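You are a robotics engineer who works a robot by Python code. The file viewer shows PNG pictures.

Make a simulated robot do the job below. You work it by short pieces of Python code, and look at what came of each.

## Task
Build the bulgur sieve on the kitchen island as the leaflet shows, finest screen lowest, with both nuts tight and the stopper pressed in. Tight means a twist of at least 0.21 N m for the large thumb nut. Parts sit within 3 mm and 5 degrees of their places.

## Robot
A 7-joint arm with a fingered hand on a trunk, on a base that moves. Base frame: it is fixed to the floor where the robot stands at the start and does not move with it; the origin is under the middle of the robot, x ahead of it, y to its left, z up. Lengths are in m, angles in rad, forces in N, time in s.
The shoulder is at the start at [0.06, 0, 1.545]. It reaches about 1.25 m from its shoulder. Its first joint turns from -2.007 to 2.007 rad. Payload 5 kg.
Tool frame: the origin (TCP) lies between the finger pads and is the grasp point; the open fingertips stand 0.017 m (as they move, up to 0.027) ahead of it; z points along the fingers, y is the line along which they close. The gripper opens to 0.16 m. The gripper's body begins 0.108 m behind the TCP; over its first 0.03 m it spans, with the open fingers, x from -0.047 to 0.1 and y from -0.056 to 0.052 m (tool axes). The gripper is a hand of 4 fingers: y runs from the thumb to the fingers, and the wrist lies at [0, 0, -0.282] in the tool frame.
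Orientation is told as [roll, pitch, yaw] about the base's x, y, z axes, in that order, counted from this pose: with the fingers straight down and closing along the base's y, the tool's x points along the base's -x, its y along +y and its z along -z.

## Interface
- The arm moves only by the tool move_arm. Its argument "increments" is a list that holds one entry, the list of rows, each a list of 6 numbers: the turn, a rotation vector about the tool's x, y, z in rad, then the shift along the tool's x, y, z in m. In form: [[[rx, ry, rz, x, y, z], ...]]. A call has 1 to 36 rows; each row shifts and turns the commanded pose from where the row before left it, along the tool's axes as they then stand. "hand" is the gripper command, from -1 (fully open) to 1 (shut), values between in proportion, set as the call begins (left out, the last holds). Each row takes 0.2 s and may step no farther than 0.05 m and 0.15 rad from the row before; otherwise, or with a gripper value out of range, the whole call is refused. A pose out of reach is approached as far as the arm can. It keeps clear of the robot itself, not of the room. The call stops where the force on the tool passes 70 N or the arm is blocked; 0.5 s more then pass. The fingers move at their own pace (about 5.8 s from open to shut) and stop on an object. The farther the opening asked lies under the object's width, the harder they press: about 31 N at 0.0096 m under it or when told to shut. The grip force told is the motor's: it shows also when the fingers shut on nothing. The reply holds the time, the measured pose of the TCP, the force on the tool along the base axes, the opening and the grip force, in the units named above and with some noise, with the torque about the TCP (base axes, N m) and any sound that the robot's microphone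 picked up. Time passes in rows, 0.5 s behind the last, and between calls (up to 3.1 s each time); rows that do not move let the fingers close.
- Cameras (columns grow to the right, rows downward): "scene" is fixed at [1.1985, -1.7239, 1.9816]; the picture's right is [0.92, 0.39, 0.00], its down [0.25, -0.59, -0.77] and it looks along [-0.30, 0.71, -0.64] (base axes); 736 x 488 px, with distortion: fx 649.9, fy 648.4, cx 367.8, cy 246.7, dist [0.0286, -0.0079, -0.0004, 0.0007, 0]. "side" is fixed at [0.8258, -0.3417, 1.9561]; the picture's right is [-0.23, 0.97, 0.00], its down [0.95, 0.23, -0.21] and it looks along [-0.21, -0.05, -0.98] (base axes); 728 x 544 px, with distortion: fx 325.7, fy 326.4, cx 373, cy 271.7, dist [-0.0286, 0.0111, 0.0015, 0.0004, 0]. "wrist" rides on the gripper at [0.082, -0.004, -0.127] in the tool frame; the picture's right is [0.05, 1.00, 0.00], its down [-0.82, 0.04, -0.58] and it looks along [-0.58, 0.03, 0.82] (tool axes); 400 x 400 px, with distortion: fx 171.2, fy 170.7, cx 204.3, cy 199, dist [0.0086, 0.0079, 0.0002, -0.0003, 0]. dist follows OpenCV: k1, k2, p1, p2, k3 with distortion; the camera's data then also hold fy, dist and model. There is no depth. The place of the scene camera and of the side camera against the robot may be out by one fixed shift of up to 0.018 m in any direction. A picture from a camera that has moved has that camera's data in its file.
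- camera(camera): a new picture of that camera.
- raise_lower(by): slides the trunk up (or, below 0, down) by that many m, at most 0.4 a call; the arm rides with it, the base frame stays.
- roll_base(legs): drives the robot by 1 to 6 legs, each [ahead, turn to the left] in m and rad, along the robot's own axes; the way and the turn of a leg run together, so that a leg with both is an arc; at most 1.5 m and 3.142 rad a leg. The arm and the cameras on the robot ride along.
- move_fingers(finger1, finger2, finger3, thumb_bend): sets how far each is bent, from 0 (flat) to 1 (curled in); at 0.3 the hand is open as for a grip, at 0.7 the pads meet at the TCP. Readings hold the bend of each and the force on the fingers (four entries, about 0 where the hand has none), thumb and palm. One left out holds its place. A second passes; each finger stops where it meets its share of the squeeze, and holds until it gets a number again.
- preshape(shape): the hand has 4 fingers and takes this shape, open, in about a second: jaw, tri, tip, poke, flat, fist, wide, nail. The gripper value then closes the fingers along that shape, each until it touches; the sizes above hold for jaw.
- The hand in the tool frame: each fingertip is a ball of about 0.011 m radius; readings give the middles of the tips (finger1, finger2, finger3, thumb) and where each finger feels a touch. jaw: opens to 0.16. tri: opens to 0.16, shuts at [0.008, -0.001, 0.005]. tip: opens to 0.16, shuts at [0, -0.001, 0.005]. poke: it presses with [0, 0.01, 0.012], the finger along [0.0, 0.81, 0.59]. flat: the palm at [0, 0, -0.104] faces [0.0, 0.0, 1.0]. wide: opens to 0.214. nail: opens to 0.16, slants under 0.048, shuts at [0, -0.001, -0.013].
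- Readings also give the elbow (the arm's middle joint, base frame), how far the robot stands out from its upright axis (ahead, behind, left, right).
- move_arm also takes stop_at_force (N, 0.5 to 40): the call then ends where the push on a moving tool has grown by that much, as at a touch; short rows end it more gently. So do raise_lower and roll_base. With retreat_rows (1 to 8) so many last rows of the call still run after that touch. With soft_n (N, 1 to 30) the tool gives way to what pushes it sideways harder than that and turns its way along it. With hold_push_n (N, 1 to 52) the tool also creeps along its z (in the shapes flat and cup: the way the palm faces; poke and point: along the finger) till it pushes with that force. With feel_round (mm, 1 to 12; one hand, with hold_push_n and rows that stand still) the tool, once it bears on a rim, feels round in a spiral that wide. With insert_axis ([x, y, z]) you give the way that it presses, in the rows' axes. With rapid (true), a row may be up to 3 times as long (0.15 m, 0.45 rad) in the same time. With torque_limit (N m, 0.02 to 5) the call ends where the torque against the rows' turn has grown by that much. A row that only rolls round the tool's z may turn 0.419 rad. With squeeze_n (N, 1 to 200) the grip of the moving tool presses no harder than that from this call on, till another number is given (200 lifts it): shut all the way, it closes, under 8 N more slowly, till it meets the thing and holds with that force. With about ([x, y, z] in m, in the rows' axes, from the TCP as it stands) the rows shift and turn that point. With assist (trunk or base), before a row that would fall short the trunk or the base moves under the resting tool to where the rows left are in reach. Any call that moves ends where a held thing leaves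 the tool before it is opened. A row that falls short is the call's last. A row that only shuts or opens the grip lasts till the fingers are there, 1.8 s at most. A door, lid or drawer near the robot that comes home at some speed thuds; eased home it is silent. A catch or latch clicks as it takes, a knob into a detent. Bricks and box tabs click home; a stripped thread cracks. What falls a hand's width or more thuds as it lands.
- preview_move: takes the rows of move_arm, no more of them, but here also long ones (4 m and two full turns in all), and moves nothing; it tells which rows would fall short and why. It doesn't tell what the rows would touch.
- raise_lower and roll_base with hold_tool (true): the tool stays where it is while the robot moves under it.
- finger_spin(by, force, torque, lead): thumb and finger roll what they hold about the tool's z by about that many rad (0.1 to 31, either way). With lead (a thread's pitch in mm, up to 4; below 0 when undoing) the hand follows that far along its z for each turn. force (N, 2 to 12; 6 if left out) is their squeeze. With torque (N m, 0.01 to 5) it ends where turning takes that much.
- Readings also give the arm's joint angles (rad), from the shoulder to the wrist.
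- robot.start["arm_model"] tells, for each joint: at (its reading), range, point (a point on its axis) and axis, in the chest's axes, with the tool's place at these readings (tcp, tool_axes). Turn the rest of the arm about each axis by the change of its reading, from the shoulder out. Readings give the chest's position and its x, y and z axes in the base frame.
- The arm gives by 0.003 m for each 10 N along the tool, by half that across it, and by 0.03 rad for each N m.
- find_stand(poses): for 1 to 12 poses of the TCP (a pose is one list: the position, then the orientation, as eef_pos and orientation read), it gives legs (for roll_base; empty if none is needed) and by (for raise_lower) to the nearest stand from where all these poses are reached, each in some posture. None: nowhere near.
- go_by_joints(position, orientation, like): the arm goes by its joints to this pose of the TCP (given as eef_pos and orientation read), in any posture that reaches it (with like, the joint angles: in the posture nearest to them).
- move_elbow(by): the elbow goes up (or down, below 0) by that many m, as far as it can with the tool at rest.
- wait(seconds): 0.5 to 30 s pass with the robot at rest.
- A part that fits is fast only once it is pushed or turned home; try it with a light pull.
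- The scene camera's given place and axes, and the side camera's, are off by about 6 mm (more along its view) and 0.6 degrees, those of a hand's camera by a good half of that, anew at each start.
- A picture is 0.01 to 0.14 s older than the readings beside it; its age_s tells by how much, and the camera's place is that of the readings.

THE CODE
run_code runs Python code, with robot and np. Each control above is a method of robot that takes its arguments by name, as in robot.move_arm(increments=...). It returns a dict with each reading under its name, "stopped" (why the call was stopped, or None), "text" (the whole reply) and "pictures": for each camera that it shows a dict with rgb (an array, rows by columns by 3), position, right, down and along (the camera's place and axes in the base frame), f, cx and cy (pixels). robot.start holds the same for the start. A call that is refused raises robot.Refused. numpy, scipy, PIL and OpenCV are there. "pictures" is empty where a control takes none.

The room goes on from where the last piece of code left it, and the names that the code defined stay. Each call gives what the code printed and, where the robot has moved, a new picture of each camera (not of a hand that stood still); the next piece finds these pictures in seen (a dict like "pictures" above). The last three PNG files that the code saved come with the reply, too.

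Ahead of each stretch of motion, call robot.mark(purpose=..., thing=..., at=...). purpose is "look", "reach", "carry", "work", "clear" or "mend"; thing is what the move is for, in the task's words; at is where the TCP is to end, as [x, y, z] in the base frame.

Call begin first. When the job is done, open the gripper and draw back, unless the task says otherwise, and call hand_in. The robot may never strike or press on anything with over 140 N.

Request:
begin()

```text
The code runs in /workdir/runs/start0.
clock: 0.0
eef_pos: [0.1627, -0.5431, 1.2591]
orientation: [-0.001, 0.0, -0.001]
force: [0.0, -0.8, -0.3]
moment: [-0.03, 0.02, -0.01]
grip_width: 0.1598
grasp_force: 0.0
shape: jaw
bend: [0.3, 0.3, 0.3, 0.3]
finger forces: [0.1, 0.1, 0.0, 0.0, 0.1, 0.1]
fingertips: [[0.0299, 0.0901, 0.007], [0.0005, 0.0895, 0.007], [-0.0298, 0.0901, 0.0071], [-0.0002, -0.0927, 0.0038]]
joint angles: [1.852, 0.668, 0.569, 2.103, -0.682, 0.559, -2.354]
elbow: [-0.0126, -0.3317, 1.9151]
trunk travel left (down, up): [-0.9, 0.09]
robot x, y, heading: [-0.0016, 0.0009, 0.006]
stands out: [0.31, 0.31, 0.35, 0.651]
chest position: [-0.0004, 0.0003, 1.5439]
chest axes: [[1.0, 0.0, 0.0], [0.0, 1.0, 0.0002], [0.0, -0.0002, 1.0]]
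at 0 s; pictures: scene, wrist, side
```

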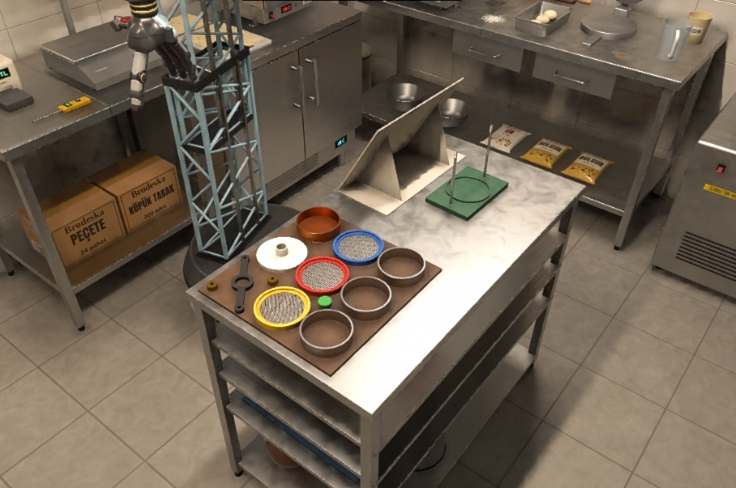

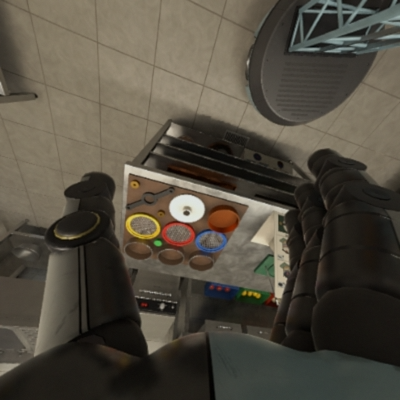

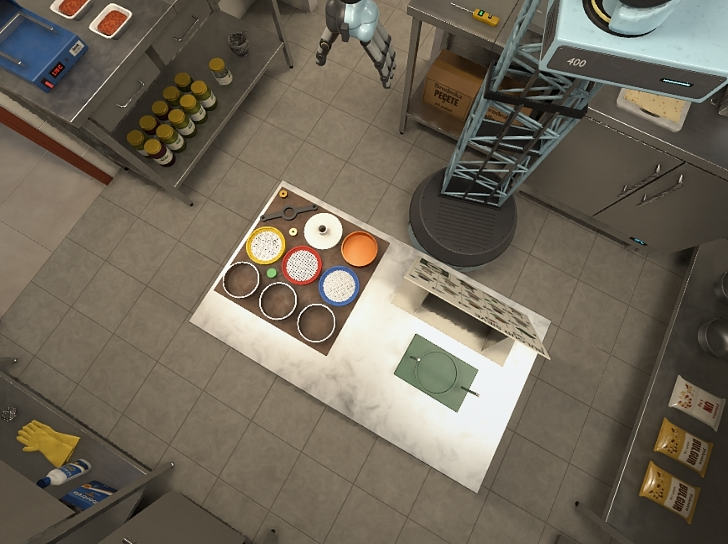

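```python
from PIL import Image
import cv2, json
S=robot.start
print({k:(v if k not in('pictures',) else None) for k,v in S.items()})
for k,p in S['pictures'].items():
    print(k,{a:b for a,b in p.items() if a!='rgb'})
def crop(p,box,s,name):
    im=Image.fromarray(p['rgb'] if isinstance(p,dict) else p).crop(box)
    im=im.resize((int(im.width*s),int(im.height*s)),Image.LANCZOS); im.save(name)
P=S['pictures']
crop(P['side'],(200,170,410,370),5,'a.png')
crop(P['side'],(380,240,570,430),5,'b.png')
crop(P['scene'],(180,190,460,390),4,'c.png')
```

```text
{'stopped': None, 'text': 'clock: 0.0\neef_pos: [0.1627, -0.5431, 1.2591]\norientation: [-0.001, 0.0, -0.001]\nforce: [0.0, -0.8, -0.3]\nmoment: [-0.03, 0.02, -0.01]\ngrip_width: 0.1598\ngrasp_force: 0.0\nshape: jaw\nbend: [0.3, 0.3, 0.3, 0.3]\nfinger forces: [0.1, 0.1, 0.0, 0.0, 0.1, 0.1]\nfingertips: [[0.0299, 0.0901, 0.007], [0.0005, 0.0895, 0.007], [-0.0298, 0.0901, 0.0071], [-0.0002, -0.0927, 0.0038]]\njoint angles: [1.852, 0.668, 0.569, 2.103, -0.682, 0.559, -2.354]\nelbow: [-0.0126, -0.3317, 1.9151]\ntrunk travel left (down, up): [-0.9, 0.09]\nrobot x, y, heading: [-0.0016, 0.0009, 0.006]\nstands out: [0.31, 0.31, 0.35, 0.651]\nchest position: [-0.0004, 0.0003, 1.5439]\nchest axes: [[1.0, 0.0, 0.0], [0.0, 1.0, 0.0002], [0.0, -0.0002, 1.0]]', 'clock': 0.0, 'eef_pos': [0.1627, -0.5431, 1.2591], 'orientation': [-0.001, 0.0, -0.001], 'force': [0.0, -0.8, -0.3], 'moment': [-0.03, 0.02, -0.01], 'grip_width': 0.1598, 'grasp_force': 0.0, 'shape': 'jaw', 'bend': [0.3, 0.3, 0.3, 0.3], 'finger forces': [0.1, 0.1, 0.0, 0.0, 0.1, 0.1], 'fingertips': [[0.0299, 0.0901, 0.007], [0.0005, 0.0895, 0.007], [-0.0298, 0.0901, 0.0071], [-0.0002, -0.0927, 0.0038]], 'joint angles': [1.852, 0.668, 0.569, 2.103, -0.682, 0.559, -2.354], 'elbow':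 [-0.0126, -0.3317, 1.9151], 'trunk travel left (down, up)': [-0.9, 0.09], 'robot x, y, heading': [-0.0016, 0.0009, 0.006], 'stands out': [0.31, 0.31, 0.35, 0.651], 'chest position': [-0.0004, 0.0003, 1.5439], 'chest axes': [[1.0, 0.0, 0.0], [0.0, 1.0, 0.0002], [0.0, -0.0002, 1.0]], 'pictures': None, 'arm_model': {'at': [1.85249, 0.66794, 0.5695, 2.1033, -0.68242, 0.55903, -2.35445], 'range': [[-1.95477, 1.95477], [-0.31416, 2.70526], [-2.56563, 2.56563], [0.03491, 2.56563], [-2.86234, 2.86234], [-2.00713, 2.00713], [-3.00197, 3.00197]], 'point': [[0.06, 0.0002, -0.0999], [0.06, 0.0003, 0.0001], [0.0342, -0.0888, 0.1177], [-0.0115, -0.3306, 0.3695], [0.0448, -0.4252, 0.2622], [0.1624, -0.5425, -0.0035], [0.1623, -0.5425, -0.0735]], 'axis': [[0.0, -0.0002, -1.0], [0.9606, -0.278, 0.0], [-0.1722, -0.5949, 0.7852], [0.9267, 0.1726, 0.334], [0.3753, -0.3743, -0.848], [0.7057, 0.7086, -0.0005], [-0.0006, -0.0001, -1.0]], 'slides': [False, False, False, False, False, False, False], 'tcp': [0.1622, -0.5425, -0.2852], 'tool_axes': [[-1.0, -0.0003, 0.0006], [-0.0003, 1.0, -0.0001], [-0.0006, -0.0001, -1.0]]}}
scene {'position': array([ 1.1985, -1.7239,  1.9816]), 'right': array([0.9215, 0.3883, 0.    ]), 'down': array([ 0.2483, -0.5892, -0.7689]), 'along': array([-0.2986,  0.7085, -0.6394]), 'f': 649.9, 'cx': 367.8, 'cy': 246.7, 'fy': 648.4, 'dist': array([ 0.0286, -0.0079, -0.0004,  0.0007,  0.    ]), 'model': 'radial', 'age_s': 0.042}
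wrist {'position': array([ 0.0806, -0.5493,  1.3858]), 'right': array([-0.0522,  0.9987,  0.    ]), 'down': array([0.8155, 0.0426, 0.5771]), 'along': array([ 0.5763,  0.0302, -0.8166]), 'f': 171.2, 'cx': 204.3, 'cy': 199.0, 'fy': 170.7, 'dist': array([ 0.0086,  0.0079,  0.0002, -0.0003,  0.    ]), 'model': 'radial', 'age_s': 0.02}
side {'position': array([ 0.8258, -0.3417,  1.9561]), 'right': array([-0.2349,  0.972 ,  0.    ]), 'down': array([ 0.9495,  0.2295, -0.2141]), 'along': array([-0.2081, -0.0503, -0.9768]), 'f': 325.7, 'cx': 373.0, 'cy': 271.7, 'fy': 326.4, 'dist': array([-0.0286,  0.0111,  0.0015,  0.0004,  0.    ]), 'model': 'radial', 'age_s': 0.021}
at 0 s; pictures: a.png, b.png, c.png
```

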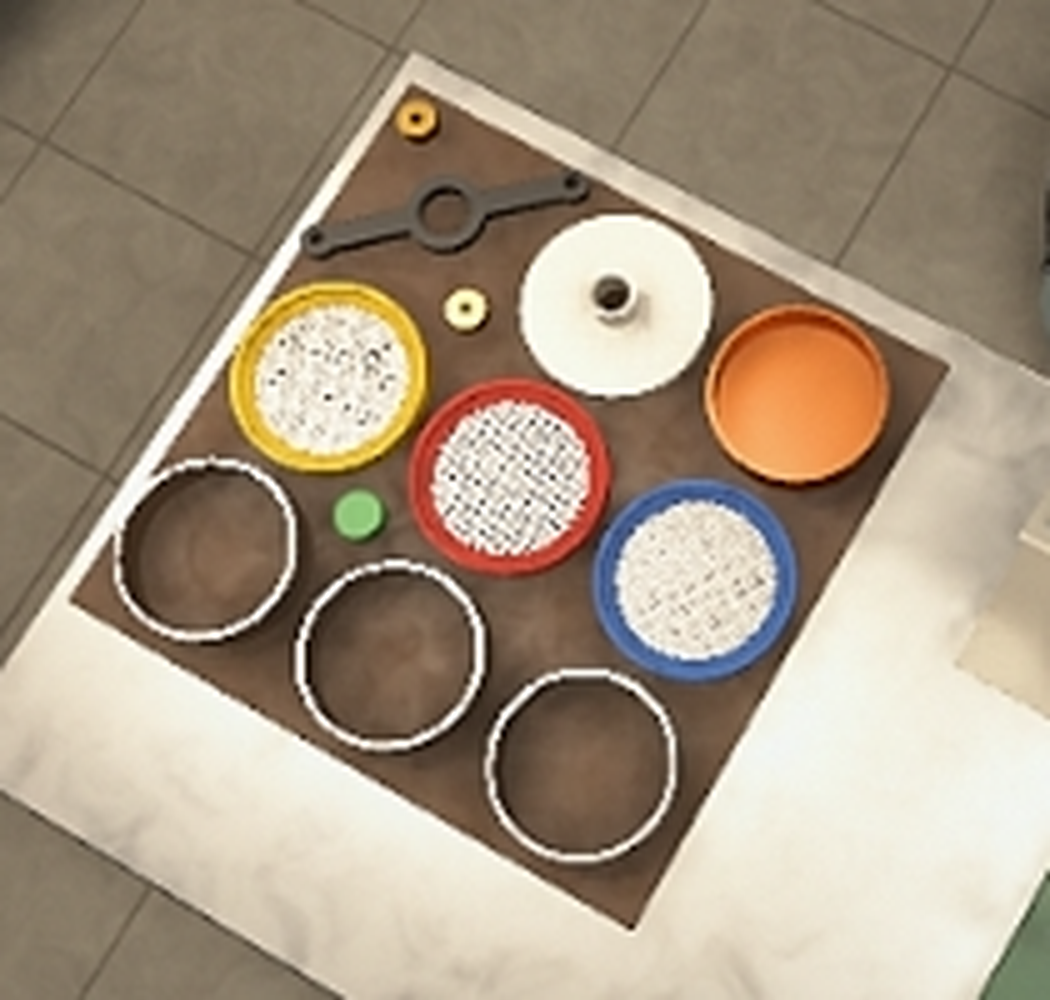

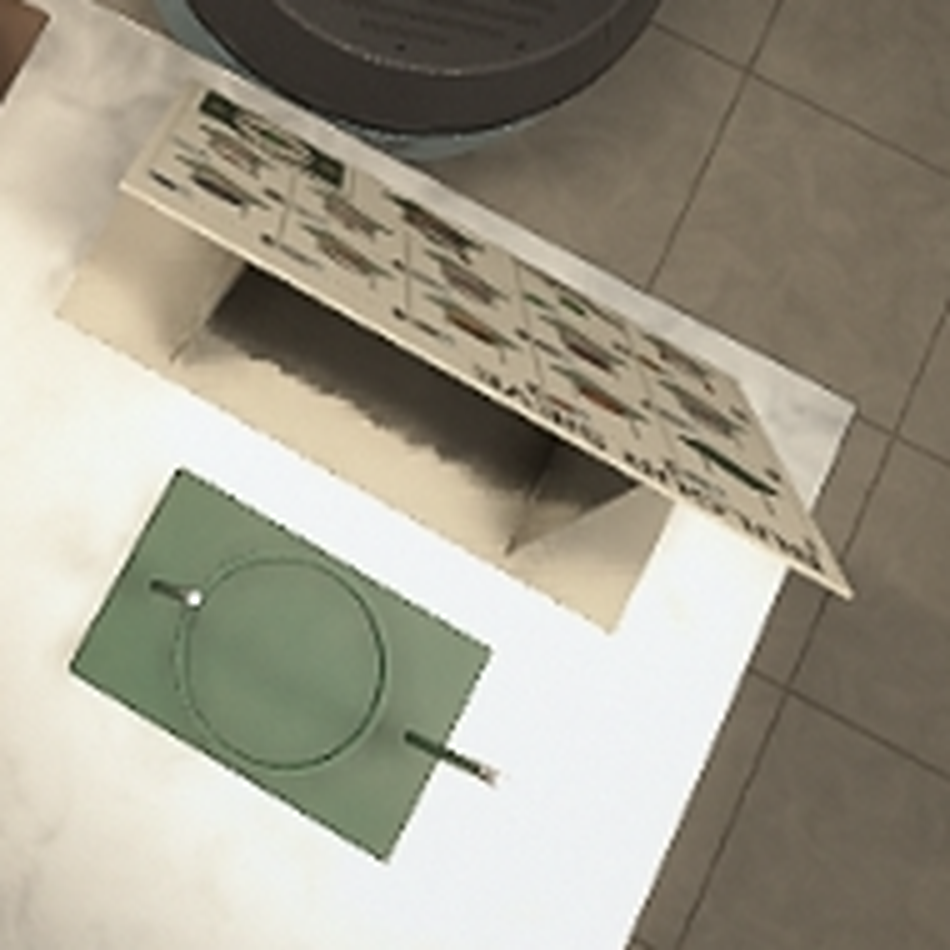

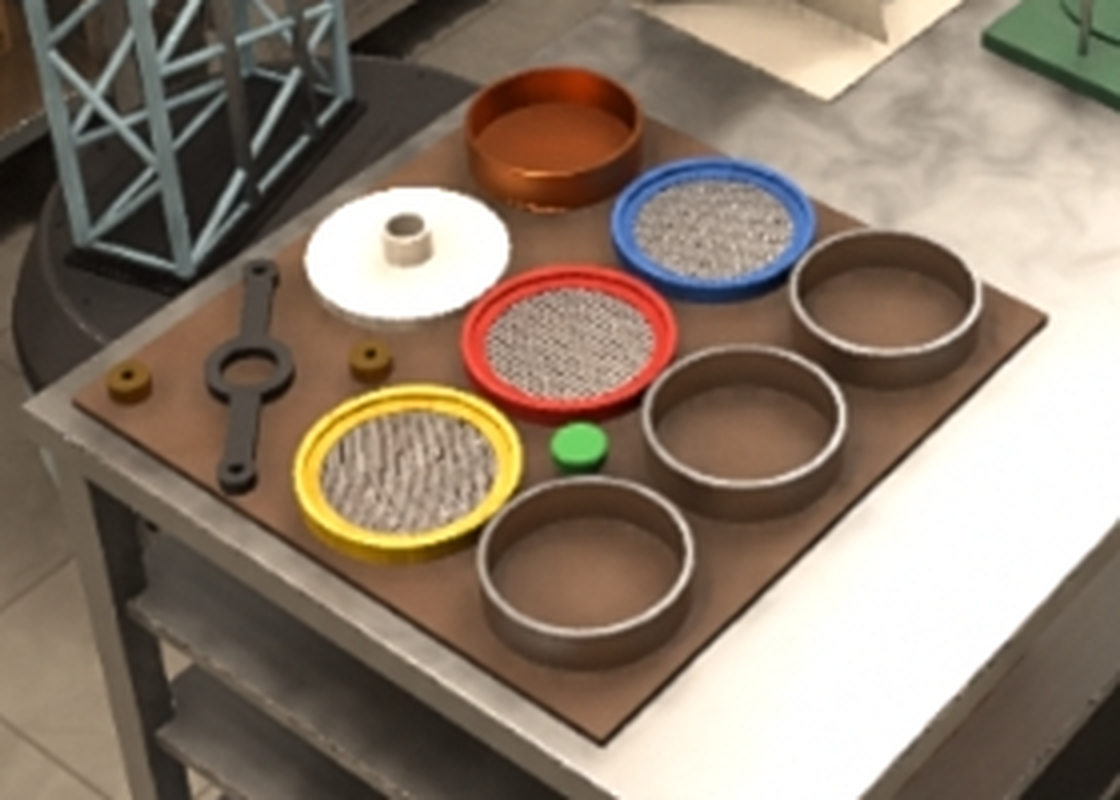

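```python
from scipy.spatial.transform import Rotation as Rot
from scipy.optimize import least_squares
def Kof(p): return np.array([[p['f'],0,p['cx']],[0,p.get('fy',p['f']),p['cy']],[0,0,1.]])
def Rof(p):
    R=np.array([p['right'],p['down'],p['along']],float)
    u,s,vt=np.linalg.svd(R); return u@vt
def proj(p,X):
    X=np.atleast_2d(np.array(X,float))
    Xc=(X-p['position'])@Rof(p).T
    uv,_=cv2.projectPoints(Xc,np.zeros(3),np.zeros(3),Kof(p),np.array(p['dist'],float))
    return uv.reshape(-1,2)
def rays(p,uv):
    uv=np.atleast_2d(np.array(uv,float))
    n=cv2.undistortPointsIter(uv.reshape(-1,1,2),Kof(p),np.array(p['dist'],float),None,None,(3,50,1e-9)).reshape(-1,2)
    d=np.c_[n,np.ones(len(n))]@Rof(p); return d/np.linalg.norm(d,axis=1)[:,None]
def onz(p,uv,z):
    d=rays(p,uv); t=(z-p['position'][2])/d[:,2]; return p['position']+d*t[:,None]
def tri(*obs):
    A=np.zeros((3,3));b=np.zeros(3)
    for p,uv in obs:
        d=rays(p,uv)[0];M=np.eye(3)-np.outer(d,d);A+=M;b+=M@p['position']
    X=np.linalg.solve(A,b)
    return X.round(4),[ (proj(p,X)[0]-uv).round(1).tolist() for p,uv in obs]
def avg(cam,n=8):
    L=[robot.camera(camera=cam)['pictures'][cam] for _ in range(n)]
    p=dict(L[-1]); p['rgbf']=np.mean([l['rgb'] for l in L],0); p['rgb']=p['rgbf'].round().astype(np.uint8)
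    if cam=='wrist':
        for k in('position','right','down','along'): p[k]=np.mean([l[k] for l in L],0)
    return p
sc0=avg('scene');sd0=avg('side');w0=avg('wrist')
print(robot.camera(camera='side').get('text'))
crop(sc0,(320,60,600,240),4,'a.png')
crop(w0,(110,150,310,300),5,'b.png')
a=lambda x,y:np.array([200+x/5-.5,170+y/5-.5]); c=lambda x,y:np.array([180+x/4-.5,190+y/4-.5])
for n,u,v in [('mat1',(412,83),(73,401)),('mat2',(69,601),(603,741)),('mat3',(633,931),(1048,317)),('nut1',(416,118),(128,375)),('nut2',(465,309),(370,353)),('stop',(357,514),(579,441)),('lidneck',(611,293),(405,224)),('barA',(315,238),(236,468)),('barB',(571,184),(260,268))]:
    print(n,tri((sd0,a(*u)),(sc0,c(*v))))
```

```text
taken
mat1 (array([ 0.3536, -0.8012,  0.8594]), [[-0.1, -1.2], [1.6, 0.7]])
mat2 (array([ 0.776 , -0.9166,  0.862 ]), [[-0.0, -1.8], [2.7, 0.6]])
mat3 (array([ 0.8927, -0.4839,  0.8573]), [[-0.0, -2.6], [3.2, 0.2]])
nut1 (array([ 0.386 , -0.7831,  0.8773]), [[-0.1, -1.4], [1.9, 0.8]])
nut2 (array([ 0.5156, -0.7069,  0.8775]), [[-0.1, -1.8], [2.3, 0.8]])
stop (array([ 0.6744, -0.7334,  0.8854]), [[-0.1, -1.9], [2.6, 0.7]])
lidneck (array([ 0.4865, -0.6057,  0.8962]), [[-0.1, -1.7], [2.2, 0.8]])
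barA (array([ 0.4902, -0.8262,  0.8763]), [[-0.1, -1.5], [2.1, 0.8]])
barB (array([ 0.4075, -0.6609,  0.8752]), [[-0.1, -1.7], [2.1, 0.9]])
at 0 s; pictures: a.png, b.png
```

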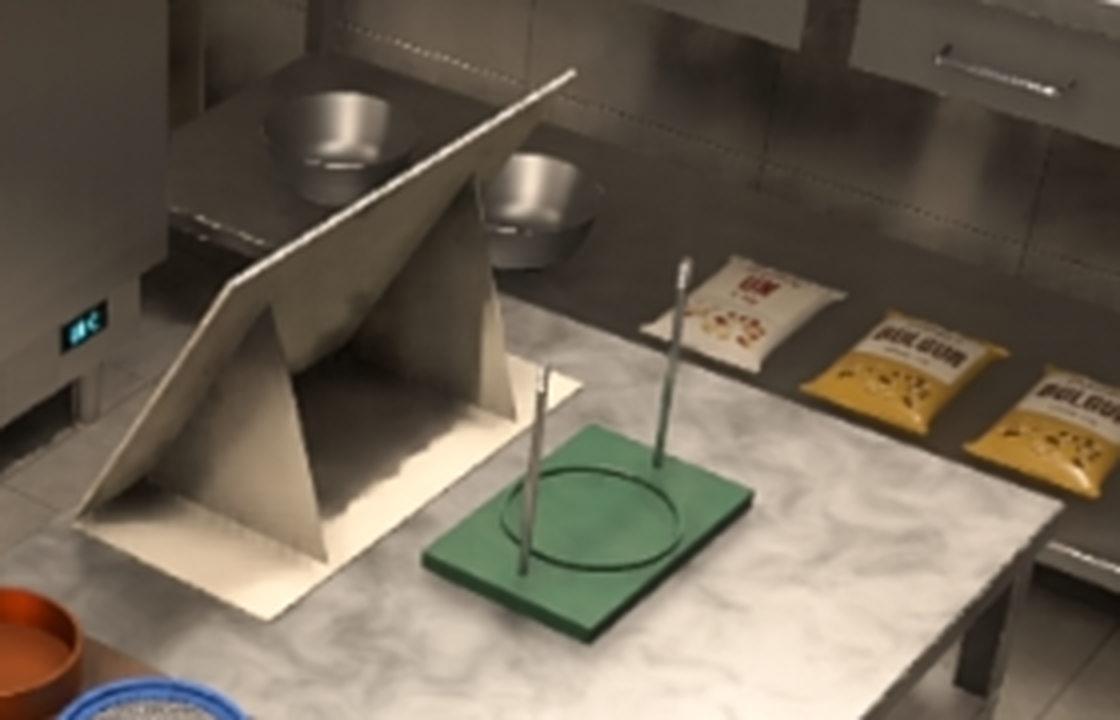

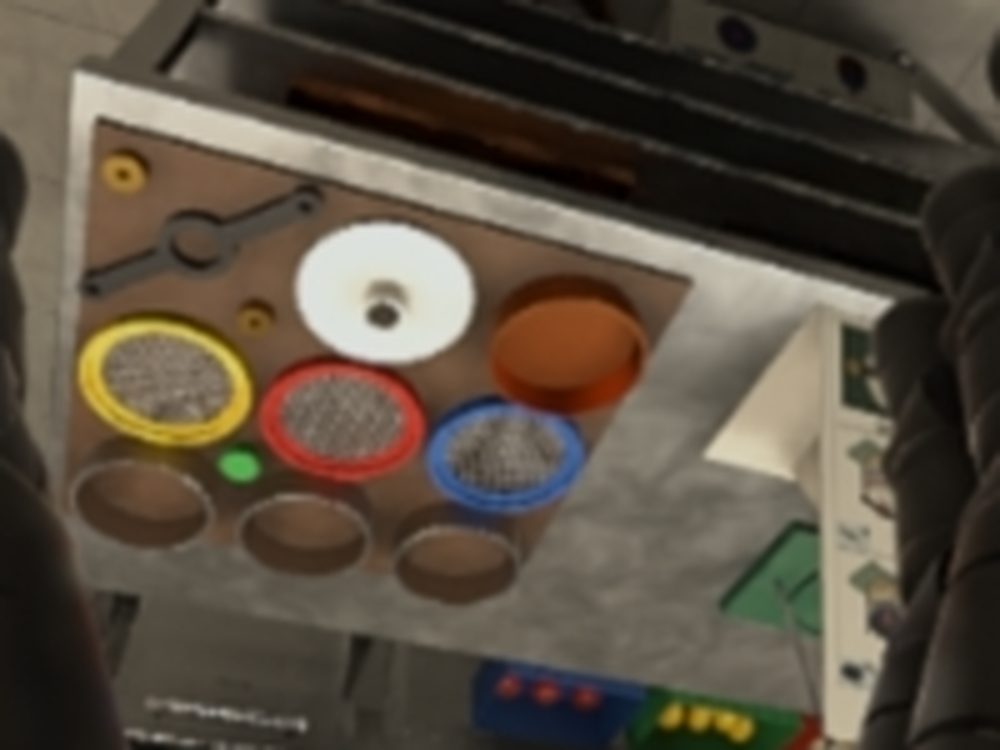

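```python
b=lambda x,y:np.array([380+x/5-.5,240+y/5-.5]); d=lambda x,y:np.array([320+x/4-.5,60+y/4-.5])
T={}
for n,u,v in [('leafTR',(122,186),(230,284)),('leafTL',(851,597),(575,72)),('leafBR',(196,78),(76,521)),('footR',(56,316),(270,619)),('footL',(610,633),(583,384)),
 ('b1',(179,468),(423,556)),('b2',(71,666),(588,629)),('b3',(387,860),(754,490)),('b4',(491,651),(594,423)),('rod1b',(153,586),(523,573)),('rod1t',(194,598),(545,366)),('rod2b',(407,736),(658,466)),('rod2t',(497,778),(686,259))]:
    T[n]=tri((sd0,b(*u)),(sc0,d(*v)));print(n,T[n])
TL,TR,BR=T['leafTL'][0],T['leafTR'][0],T['leafBR'][0]
def rect(p,O,U,V,W,H,name=None):
    uu,vv=np.meshgrid((np.arange(W)+.5)/W,(np.arange(H)+.5)/H)
    X=O+uu.reshape(-1,1)*U+vv.reshape(-1,1)*V
    uv=proj(p,X).reshape(H,W,2).astype(np.float32)
    im=cv2.remap(p['rgb'],uv[...,0],uv[...,1],cv2.INTER_CUBIC)
    if name: Image.fromarray(im).save(name)
    return im
print(np.linalg.norm(TR-TL),np.linalg.norm(BR-TR))
_=rect(sd0,TL,TR-TL,BR-TR,1000,750,'a.png')
```

```text
leafTR (array([ 0.6335, -0.3042,  1.1121]), [[-0.1, -2.4], [2.4, 0.6]])
leafTL (array([0.7526, 0.0997, 1.1108]), [[-0.5, -2.9], [2.3, -0.0]])
leafBR (array([ 0.4897, -0.2578,  0.8525]), [[-0.0, -1.5], [1.7, 0.5]])
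footR (array([ 0.6739, -0.3169,  0.8542]), [[-0.1, -2.3], [2.6, 0.5]])
footL (array([0.791 , 0.0821, 0.8537]), [[-0.4, -2.5], [2.5, -0.0]])
b1 (array([ 0.7545, -0.216 ,  0.8667]), [[-0.1, -2.3], [2.5, 0.2]])
b2 (array([ 0.8923, -0.2578,  0.8696]), [[-0.1, -2.5], [2.8, 0.0]])
b3 (array([ 0.9594, -0.0398,  0.8706]), [[-0.4, -2.9], [2.8, -0.3]])
b4 (array([0.8208, 0.0027, 0.8704]), [[-0.3, -2.4], [2.4, -0.0]])
rod1b (array([ 0.8315, -0.2178,  0.8745]), [[-0.2, -2.5], [2.7, 0.1]])
rod1t (array([ 0.8309, -0.2148,  1.0468]), [[-0.2, -2.8], [2.7, 0.1]])
rod2b (array([ 0.8842, -0.0416,  0.8736]), [[-0.3, -2.5], [2.5, -0.1]])
rod2t (array([ 0.8833, -0.0412,  1.0519]), [[-0.4, -3.0], [2.6, -0.2]])
0.42109584419701895 0.3003723689023343
at 0 s; pictures: a.png
```

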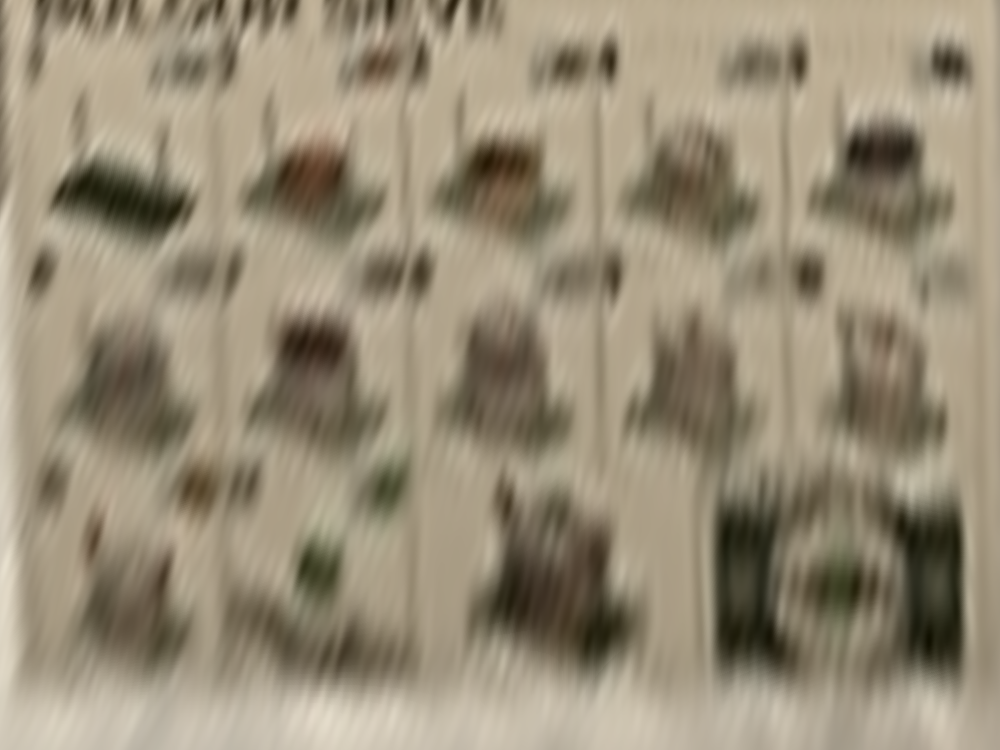

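```python
from scipy.spatial.transform import Slerp
from scipy.ndimage import gaussian_filter1d, map_coordinates, gaussian_filter
np.set_printoptions(precision=4,suppress=True,linewidth=160)
R0=np.diag([-1.,1,-1])
def Rrpy(o): return Rot.from_euler('xyz',o).as_matrix()@R0
def rpy(R): return Rot.from_matrix(R@R0.T).as_euler('xyz')
def Ryaw(deg): return Rrpy([0,0,np.radians(deg)])
last=dict(S)
def pose(r=None):
    r=r or last
    return np.array(r['eef_pos']),Rrpy(r['orientation'])
def rows_from(poses,p,R):
    rows=[]
    for q,Q in poses:
        rows.append(list(Rot.from_matrix(R.T@Q).as_rotvec())+list(R.T@(q-p)));p,R=q,Q
    return [[float(x) for x in r] for r in rows]
p_,R_=pose()
camT=R_.T@(w0['position']-p_); camR=Rof(w0)@R_
print(camT,camR)
def wcam(p,R):
    q=dict(w0);q['position']=p+R@camT;M=camR@R.T;q['right'],q['down'],q['along']=M;return q
L=[robot.camera(camera='wrist') for _ in range(3)]
print(L[0].keys(),[l['pictures']['wrist']['position'] for l in L],np.std(L[0]['pictures']['wrist']['rgb'].astype(float)-L[1]['pictures']['wrist']['rgb']))
BL=TL+BR-TR; Cn=(TL+BR)/2; nrm=np.cross(BR-TR,TR-TL);nrm/=np.linalg.norm(nrm);print(nrm)
for pit,dist_ in [(-40,.27),(-45,.27),(-50,.27),(-45,.3)]:
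    R=Rrpy([0,np.radians(pit),np.radians(-17)]); p=Cn+nrm*dist_-R@camT
    print(pit,p,proj(wcam(p,R),[TL,TR,BR,BL]).round().tolist(),(p-Cn)@nrm)
# part centres
for n,u,z in [('pan',(797,393),.895),('yel',(329,376),.872),('red',(510,476),.872),('blue',(696,580),.872),('lid',(616,305),.87),('r1',(206,549),.89),('r2',(391,655),.89),('r3',(582,765),.89)]:
    print(n,onz(sd0,a(*u),z))
print('island',onz(sd0,[[282,180],[551,321],[478,492],[190,320]],.855))
crop(sd0,(290,0,430,100),6,'a.png');crop(sc0,(90,0,230,120),6,'b.png')
```

```text
[ 0.0821 -0.0064 -0.1267] [[ 0.0532  0.9986 -0.001 ]
 [-0.8155  0.0429 -0.5772]
 [-0.5763  0.0316  0.8166]]
dict_keys(['stopped', 'text', 'taken', 'pictures']) [array([ 0.0806, -0.5493,  1.3858]), array([ 0.0806, -0.5493,  1.3858]), array([ 0.0806, -0.5493,  1.3858])] 3.086144126483253
[-0.8286  0.2459  0.5029]
-40 [ 0.5373 -0.0487  1.0732] [[316.0, 244.0], [74.0, 237.0], [34.0, 13.0], [375.0, 35.0]] 0.12294387751317472
-45 [ 0.5405 -0.0497  1.0859] [[315.0, 229.0], [77.0, 221.0], [13.0, -29.0], [396.0, -1.0]] 0.12649379982244213
-50 [ 0.5426 -0.0503  1.0989] [[315.0, 214.0], [79.0, 205.0], [-19.0, -87.0], [429.0, -50.0]] 0.13113554691621437
-45 [ 0.5156 -0.0423  1.101 ] [[306.0, 221.0], [88.0, 213.0], [40.0, -4.0], [370.0, 18.0]] 0.1564937998224422
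pan [[ 0.5315 -0.462   0.895 ]]
yel [[ 0.5894 -0.7849  0.872 ]]
red [[ 0.6285 -0.6417  0.872 ]]
blue [[ 0.6683 -0.4989  0.872 ]]
lid [[ 0.492  -0.6044  0.87  ]]
r1 [[ 0.7278 -0.8214  0.89  ]]
r2 [[ 0.7666 -0.6792  0.89  ]]
r3 [[ 0.8058 -0.5371  0.89  ]]
island [[ 0.3325 -0.8083  0.855 ]
 [ 0.6148  0.225   0.855 ]
 [ 1.181   0.0726  0.855 ]
 [ 0.8981 -0.9608  0.855 ]]
at 0 s; pictures: a.png, b.png
```

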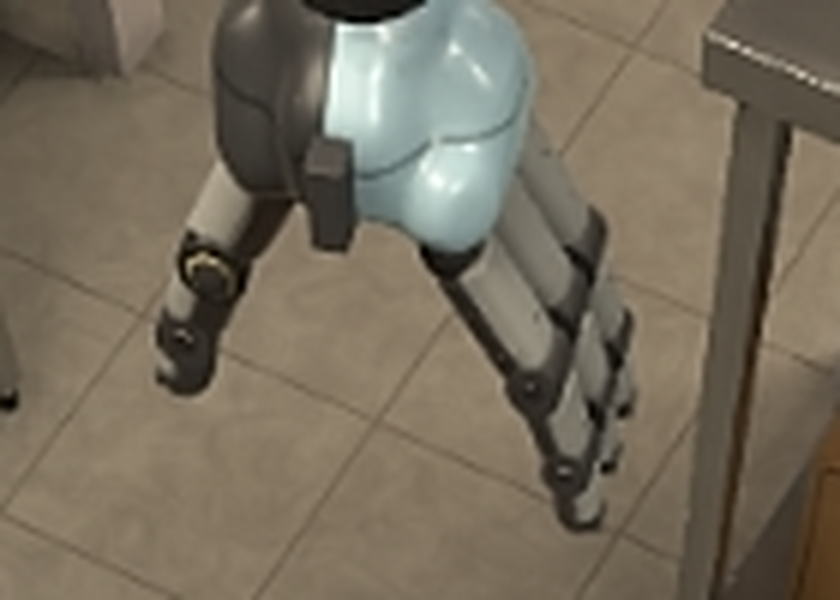

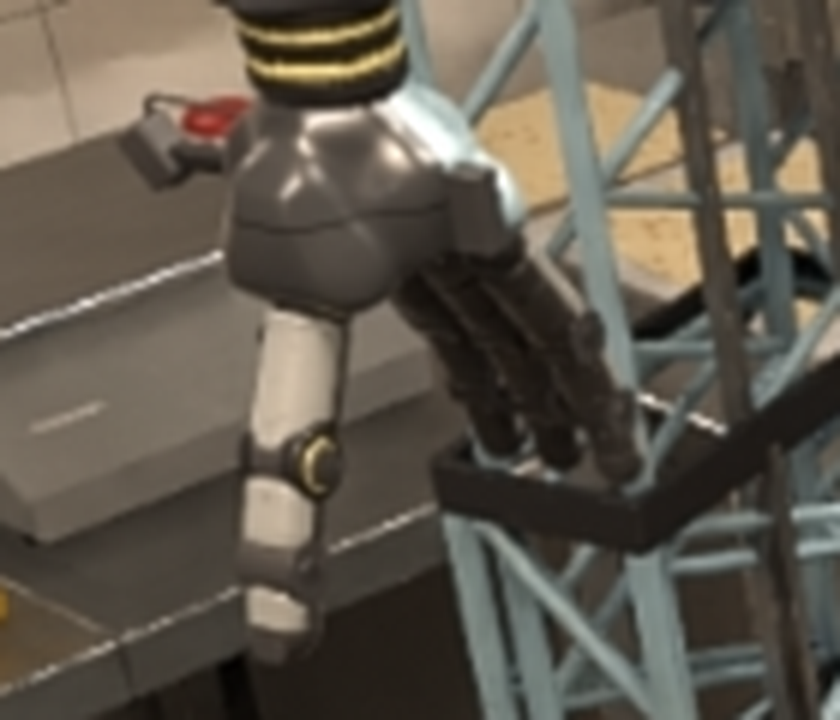

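```python
up=(TR-BR)/np.linalg.norm(TR-BR); rt=(TR-TL)/np.linalg.norm(TR-TL)
Rl=Rrpy([0,np.radians(-27),np.radians(-17)])
pl=Cn+nrm*.25+up*.125-rt*.025-Rl@camT
print(pl,proj(wcam(pl,Rl),[TL,TR,BR,BL]).round().tolist(),(pl-Cn)@nrm)
def path(wps,p=None,R=None,v=0.04,w=0.13,blend=0.04,ease=2):
    """wps: list of (pos,R). rounded corners, eased ends -> list of poses"""
    if p is None: p,R=pose()
    Ps=[np.array(p,float)]+[np.array(q,float) for q,_ in wps]; Rs=[R]+[Q for _,Q in wps]
    seg=[max(np.linalg.norm(Ps[i+1]-Ps[i])/v,np.linalg.norm(Rot.from_matrix(Rs[i].T@Rs[i+1]).as_rotvec())/w,1e-3) for i in range(len(wps))]
    t=np.r_[0,np.cumsum(seg)];Tt=t[-1]
    sl=Slerp(t,Rot.from_matrix(Rs));Ps=np.array(Ps)
    n=int(np.ceil(Tt+ease)); sp=np.ones(n)
    for i in range(min(ease,n)):
        f=(i+1)/(ease+1);sp[i]=min(sp[i],f);sp[-1-i]=min(sp[-1-i],f)
    ts=np.cumsum(sp)/sp.sum()*Tt;out=[]
    for s in ts:
        s=min(s,Tt);h=min(blend/v,s,Tt-s);ss=np.linspace(s-h,s+h,21)
        out.append((np.array([np.interp(ss,t,Ps[:,k]).mean() for k in range(3)]),sl(s).as_matrix()))
    return out
def prev(wps,**k):
    p,R=pose();r=robot.preview_move(increments=[rows_from(path(wps,**k),p,R)]);print(r['text'])
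prev([([0.42,-0.33,1.25],Rrpy([0,-.22,-.15])),(pl,Rl)])
ps=[[0.7278,-0.8214,0.87,0,0,0],[0.8058,-0.5371,0.87,0,0,0],[0.857,-0.128,0.89,0,0,0],[0.857,-0.128,1.18,0,0,0],[0.386,-0.783,0.87,0,0,0],[0.53,-0.46,0.87,0,0,0]]
print(robot.find_stand(poses=ps)['text'])
```

```text
[ 0.6077 -0.045   1.1397] [[325.0, 213.0], [32.0, 203.0], [25.0, -32.0], [347.0, -6.0]] 0.09899320222226271
every row is in reach
fingertips at the last pose, as now bent (base frame): [[0.61, 0.049, 1.12], [0.636, 0.041, 1.134], [0.662, 0.034, 1.147], [0.582, -0.132, 1.136]]
legs: [[0.0, -0.983], [0.2704, 0.0], [0.0, 0.983]]
by: -0.2
at 0 s; pictures: scene, wrist, side
```

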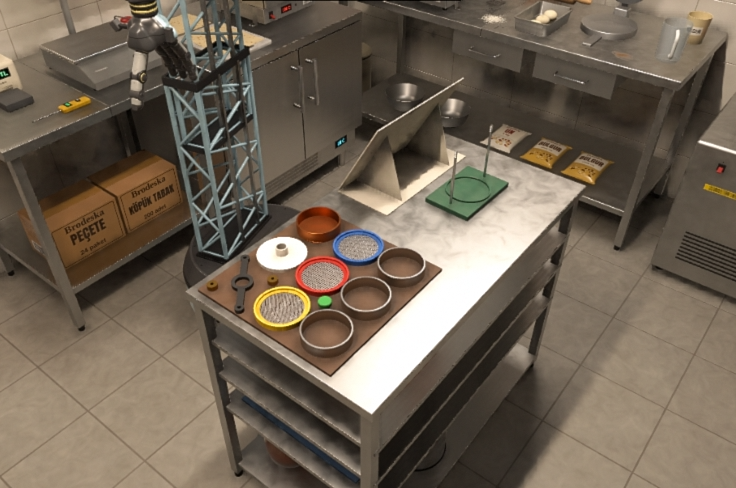

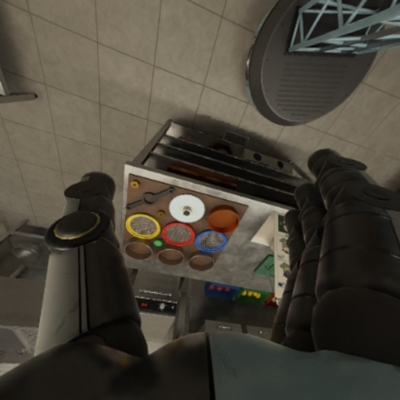

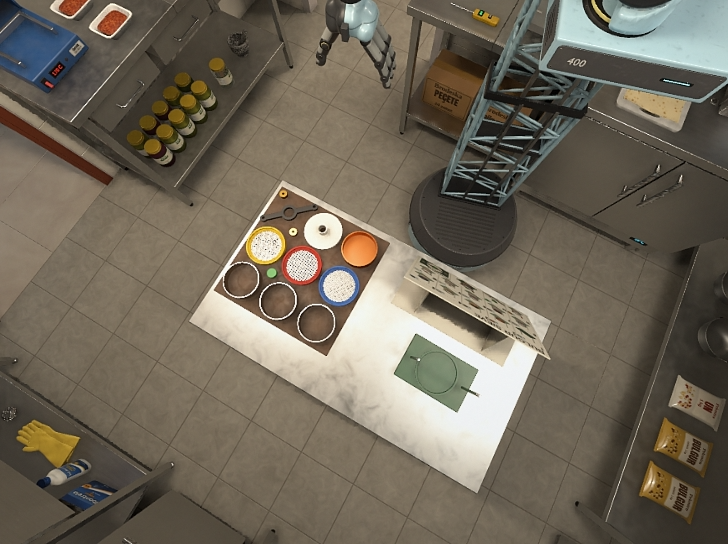

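```python
pl=Cn+nrm*.26+up*.16-rt*.0-Rl@camT
print(pl,proj(wcam(pl,Rl),[TL,TR,BR,BL]).round().tolist(),(pl-Cn)@nrm)
LOG=[]
def rep(r,full=False):
    global last
    last=r;LOG.append({k:v for k,v in r.items() if k!='pictures'})
    if full: print(r['text']);return r
    known=('clock','eef_pos','orientation','force','moment','grip_width','grasp_force','shape','bend','finger forces','fingertips','joint angles','elbow','trunk travel','robot x','stands out','chest')
    print('t',r['clock'],'p',r['eef_pos'],'o',np.degrees(r['orientation']).round(1),'F',r['force'],'M',r['moment'],'w',r['grip_width'],'g',r['grasp_force'],'ff',r['finger forces'],'stop',r['stopped'])
    print('   q',r['joint angles'],'elb',r['elbow'],[l for l in r['text'].split('\n') if not l.startswith(known)])
    return r
def go(wps,v=0.045,w=0.14,blend=0.04,ease=2,still=0,start=None,**k):
    p,R=start or pose()
    rows=rows_from(path(wps,p,R,v,w,blend,ease),p,R)+[[0.]*6]*still
    assert len(rows)<=36,len(rows)
    return rep(robot.move_arm(increments=[rows],**k))
def fl(x): return [float(v) for v in x]
robot.mark(purpose='look',thing='leaflet',at=fl(pl))
r=go([([0.42,-0.28,1.25],Rrpy([0,-.25,-.17])),(pl,Rl)],blend=.1)
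w1=avg('wrist')
Image.fromarray(w1['rgb'][::-1,::-1]).crop((40,170,390,400)).resize((1400,920),Image.LANCZOS).save('a.png')
```

```text
[ 0.6091 -0.0719  1.1751] [[338.0, 190.0], [57.0, 180.0], [52.0, -49.0], [363.0, -26.0]] 0.10899320222226262
t 4.1 p [0.6079, -0.0705, 1.1735] o [ -0.1 -26.8 -16.8] F [0.2, 0.4, -0.2] M [0.0, -0.04, 0.04] w 0.1598 g 0.1 ff [0.0, 0.1, 0.0, 0.0, 0.0, 0.0] stop None
   q [0.26, 0.752, 0.197, 2.365, 0.454, -0.478, -1.88] elb [0.4238, -0.087, 1.8791] ["joints allow a turn about the tool's z of: [5.585, -3.491]"]
at 4 s; pictures: scene, wrist, side, a.png
```

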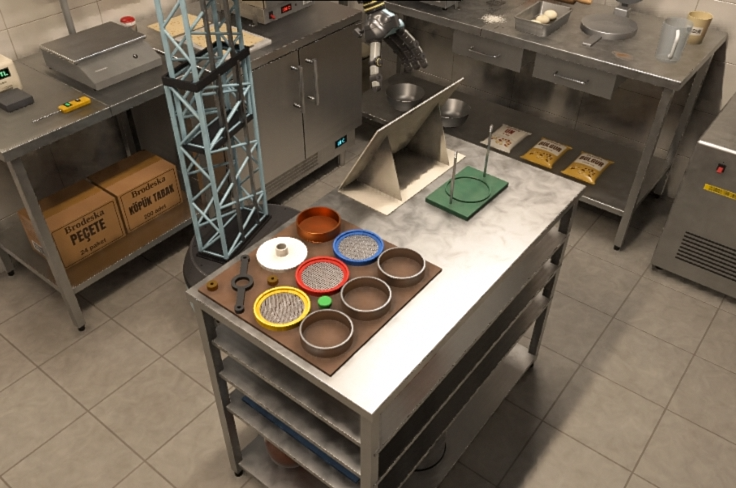

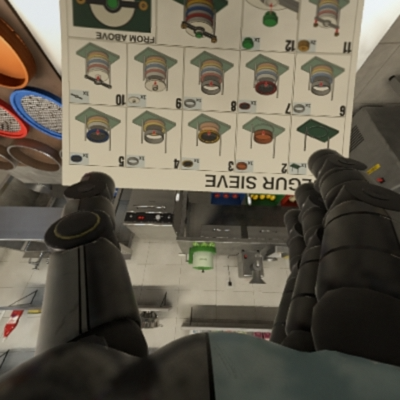

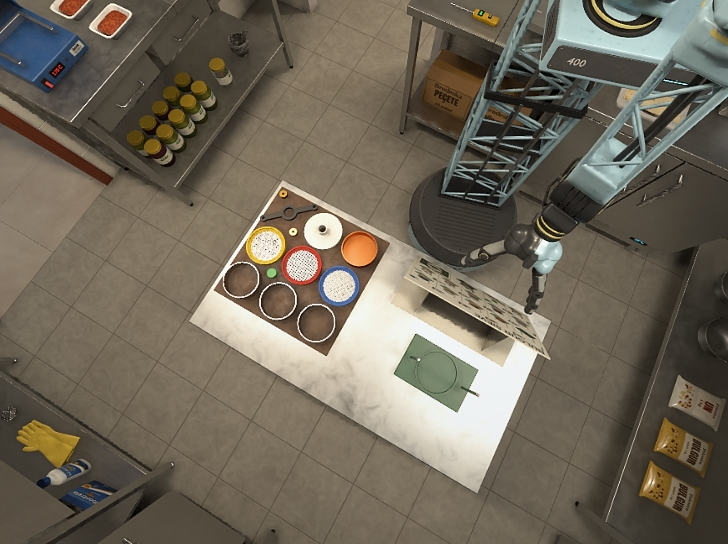

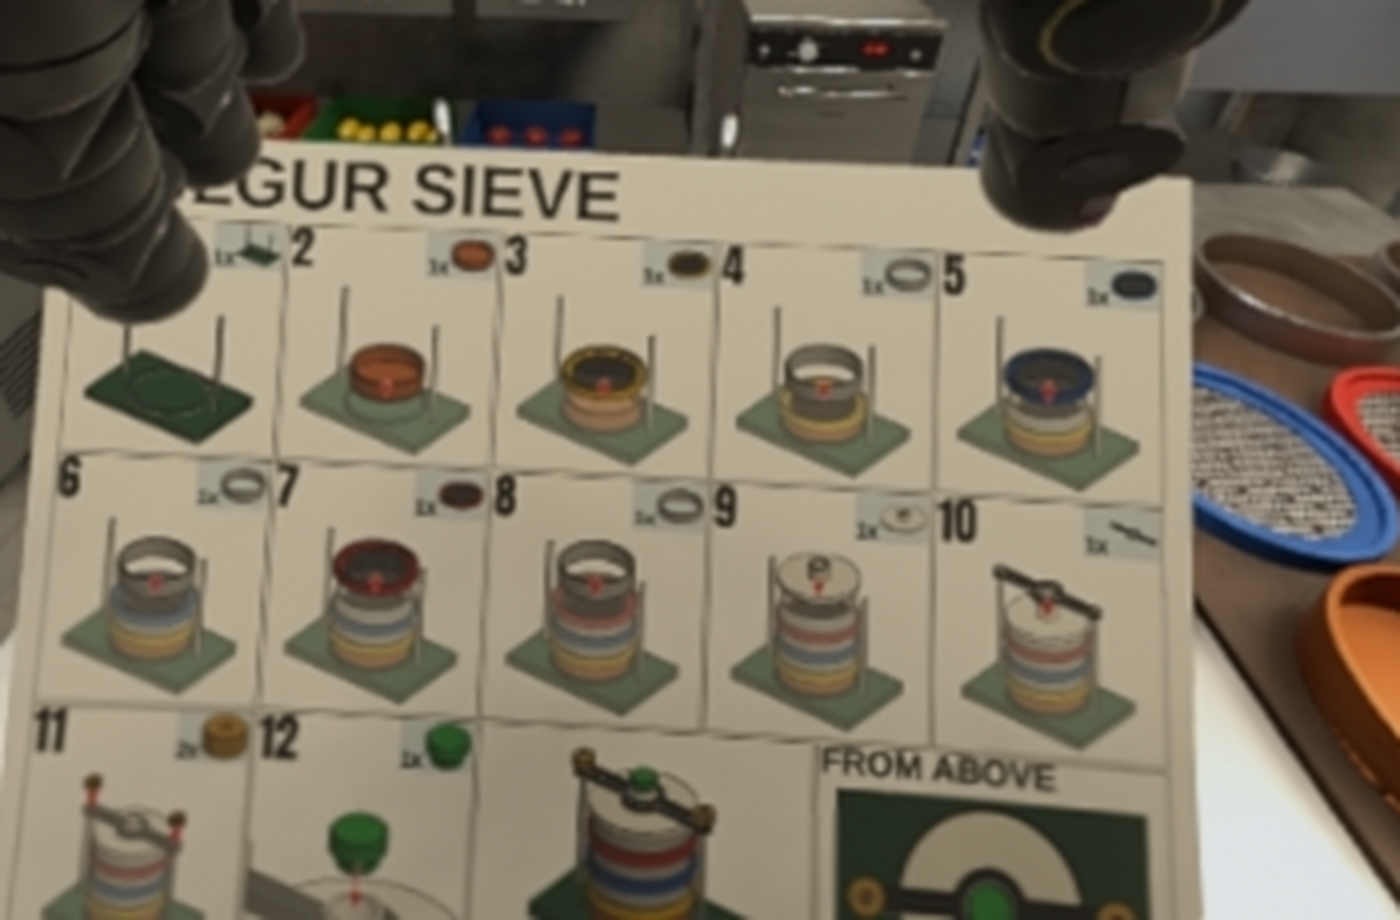

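```python
e=lambda x,y:np.array([110+x/5-.5,150+y/5-.5]); f_=lambda x,y:np.array([399-(40+x/4-.5),399-(170+y/4-.5)])
OBS={
'mat1':dict(sd=a(412,83),sc=c(73,401),w0=e(97,119)),
'mat2':dict(sd=a(69,601),sc=c(603,741)),
'mat3':dict(sd=a(633,931),sc=c(1048,317)),
'mat4':dict(sd=a(950,367),w0=e(693,279)),
'isl1':dict(sd=a(412,51),sc=c(22,406),w0=e(76,70)),
'nut1':dict(sd=a(416,118),sc=c(128,375),w0=e(123,174)),
'nut2':dict(sd=a(465,309),sc=c(370,353),w0=e(254,322)),
'stop':dict(sd=a(357,514),sc=c(579,441),w0=e(239,467)),
'neck':dict(sd=a(611,293),sc=c(405,224),w0=e(383,316)),
'barA':dict(sd=a(315,238),sc=c(236,468),w0=e(94,287)),
'barB':dict(sd=a(571,184),sc=c(260,268),w0=e(308,203)),
'leafTR':dict(sd=b(122,186),sc=d(230,284),w1=f_(1191,177)),
'leafTL':dict(sd=b(851,597),sc=d(575,72)),
'footR':dict(sd=b(56,316),sc=d(270,619),w0=e(705,456)),
'footL':dict(sd=b(610,633),sc=d(583,384)),
'b1':dict(sd=b(179,468),sc=d(423,556)),
'b2':dict(sd=b(71,666),sc=d(588,629),w0=e(722,611)),
'b3':dict(sd=b(387,860),sc=d(754,490)),
'b4':dict(sd=b(491,651),sc=d(594,423)),
'rod1b':dict(sd=b(153,586),sc=d(523,573)),
'rod2b':dict(sd=b(407,736),sc=d(658,466)),
'rod1t':dict(sd=b(194,598),sc=d(545,366)),
'rod2t':dict(sd=b(495,777),sc=d(686,261)),
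}
def adj(p,x):
    q=dict(p);q['position']=p['position']+x[:3];M=Rof(p)@Rot.from_rotvec(x[3:6]).as_matrix().T;q['right'],q['down'],q['along']=M;return q
def adjw(p,x):
    M=Rof(p);return adj(p,np.r_[M.T@x[:3],M.T@x[3:6]])
raw=dict(sd=sd0,sc=sc0,w0=w0,w1=w1);names=list(OBS)
X0=np.array([tri(*[(raw[k],v) for k,v in OBS[n].items()])[0] for n in names])
def cams(x): return dict(sd=adj(sd0,x[:6]),sc=adj(sc0,x[6:12]),w0=adjw(w0,x[12:18]),w1=adjw(w1,x[12:18]))
def res(x):
    C=cams(x);X=x[18:].reshape(-1,3);o=[]
    for i,n in enumerate(names):
        for k,v in OBS[n].items(): o+=list((proj(C[k],X[i])[0]-v)/.35)
    return np.r_[o,x[:18]/np.array([.01]*3+[.007]*3+[.01]*3+[.007]*3+[.0025]*3+[.004]*3)]
s=least_squares(res,np.r_[np.zeros(18),X0.ravel()],loss='soft_l1',x_scale=.01)
print(s.x[:18].reshape(3,6),np.abs(s.fun).max(),np.std(s.fun))
PT=dict(zip(names,s.x[18:].reshape(-1,3)))
for n in names: print(n,PT[n])
CAL=s.x[:18].copy()
```

```text
[[ 0.0011  0.0006  0.0019  0.0062  0.002  -0.0007]
 [ 0.0077 -0.0003  0.0101  0.0004 -0.0056 -0.0017]
 [-0.0004 -0.0002 -0.0002  0.0006 -0.001   0.0011]] 1.384500672885289 0.3354993201726004
mat1 [ 0.3578 -0.7925  0.8576]
mat2 [ 0.7806 -0.9081  0.8581]
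mat3 [ 0.8987 -0.4748  0.8563]
mat4 [ 0.475  -0.3589  0.856 ]
isl1 [ 0.3265 -0.8032  0.8501]
nut1 [ 0.3899 -0.7746  0.8759]
nut2 [ 0.5195 -0.698   0.8761]
stop [ 0.6791 -0.7247  0.8842]
neck [ 0.491  -0.5967  0.896 ]
barA [ 0.4935 -0.817   0.8732]
barB [ 0.4104 -0.651   0.8729]
leafTR [ 0.6395 -0.2968  1.116 ]
leafTL [0.7589 0.1086 1.1138]
footR [ 0.6793 -0.3072  0.8541]
footL [0.7976 0.0938 0.8534]
b1 [ 0.7606 -0.2063  0.867 ]
b2 [ 0.8989 -0.248   0.8695]
b3 [ 0.9668 -0.0288  0.8701]
b4 [0.8275 0.0136 0.8705]
rod1b [ 0.8379 -0.2081  0.8747]
rod2b [ 0.8911 -0.0309  0.8735]
rod1t [ 0.8372 -0.2066  1.0491]
rod2t [ 0.8901 -0.0328  1.0526]
at 4 s; pictures: none, as the robot has not moved
```

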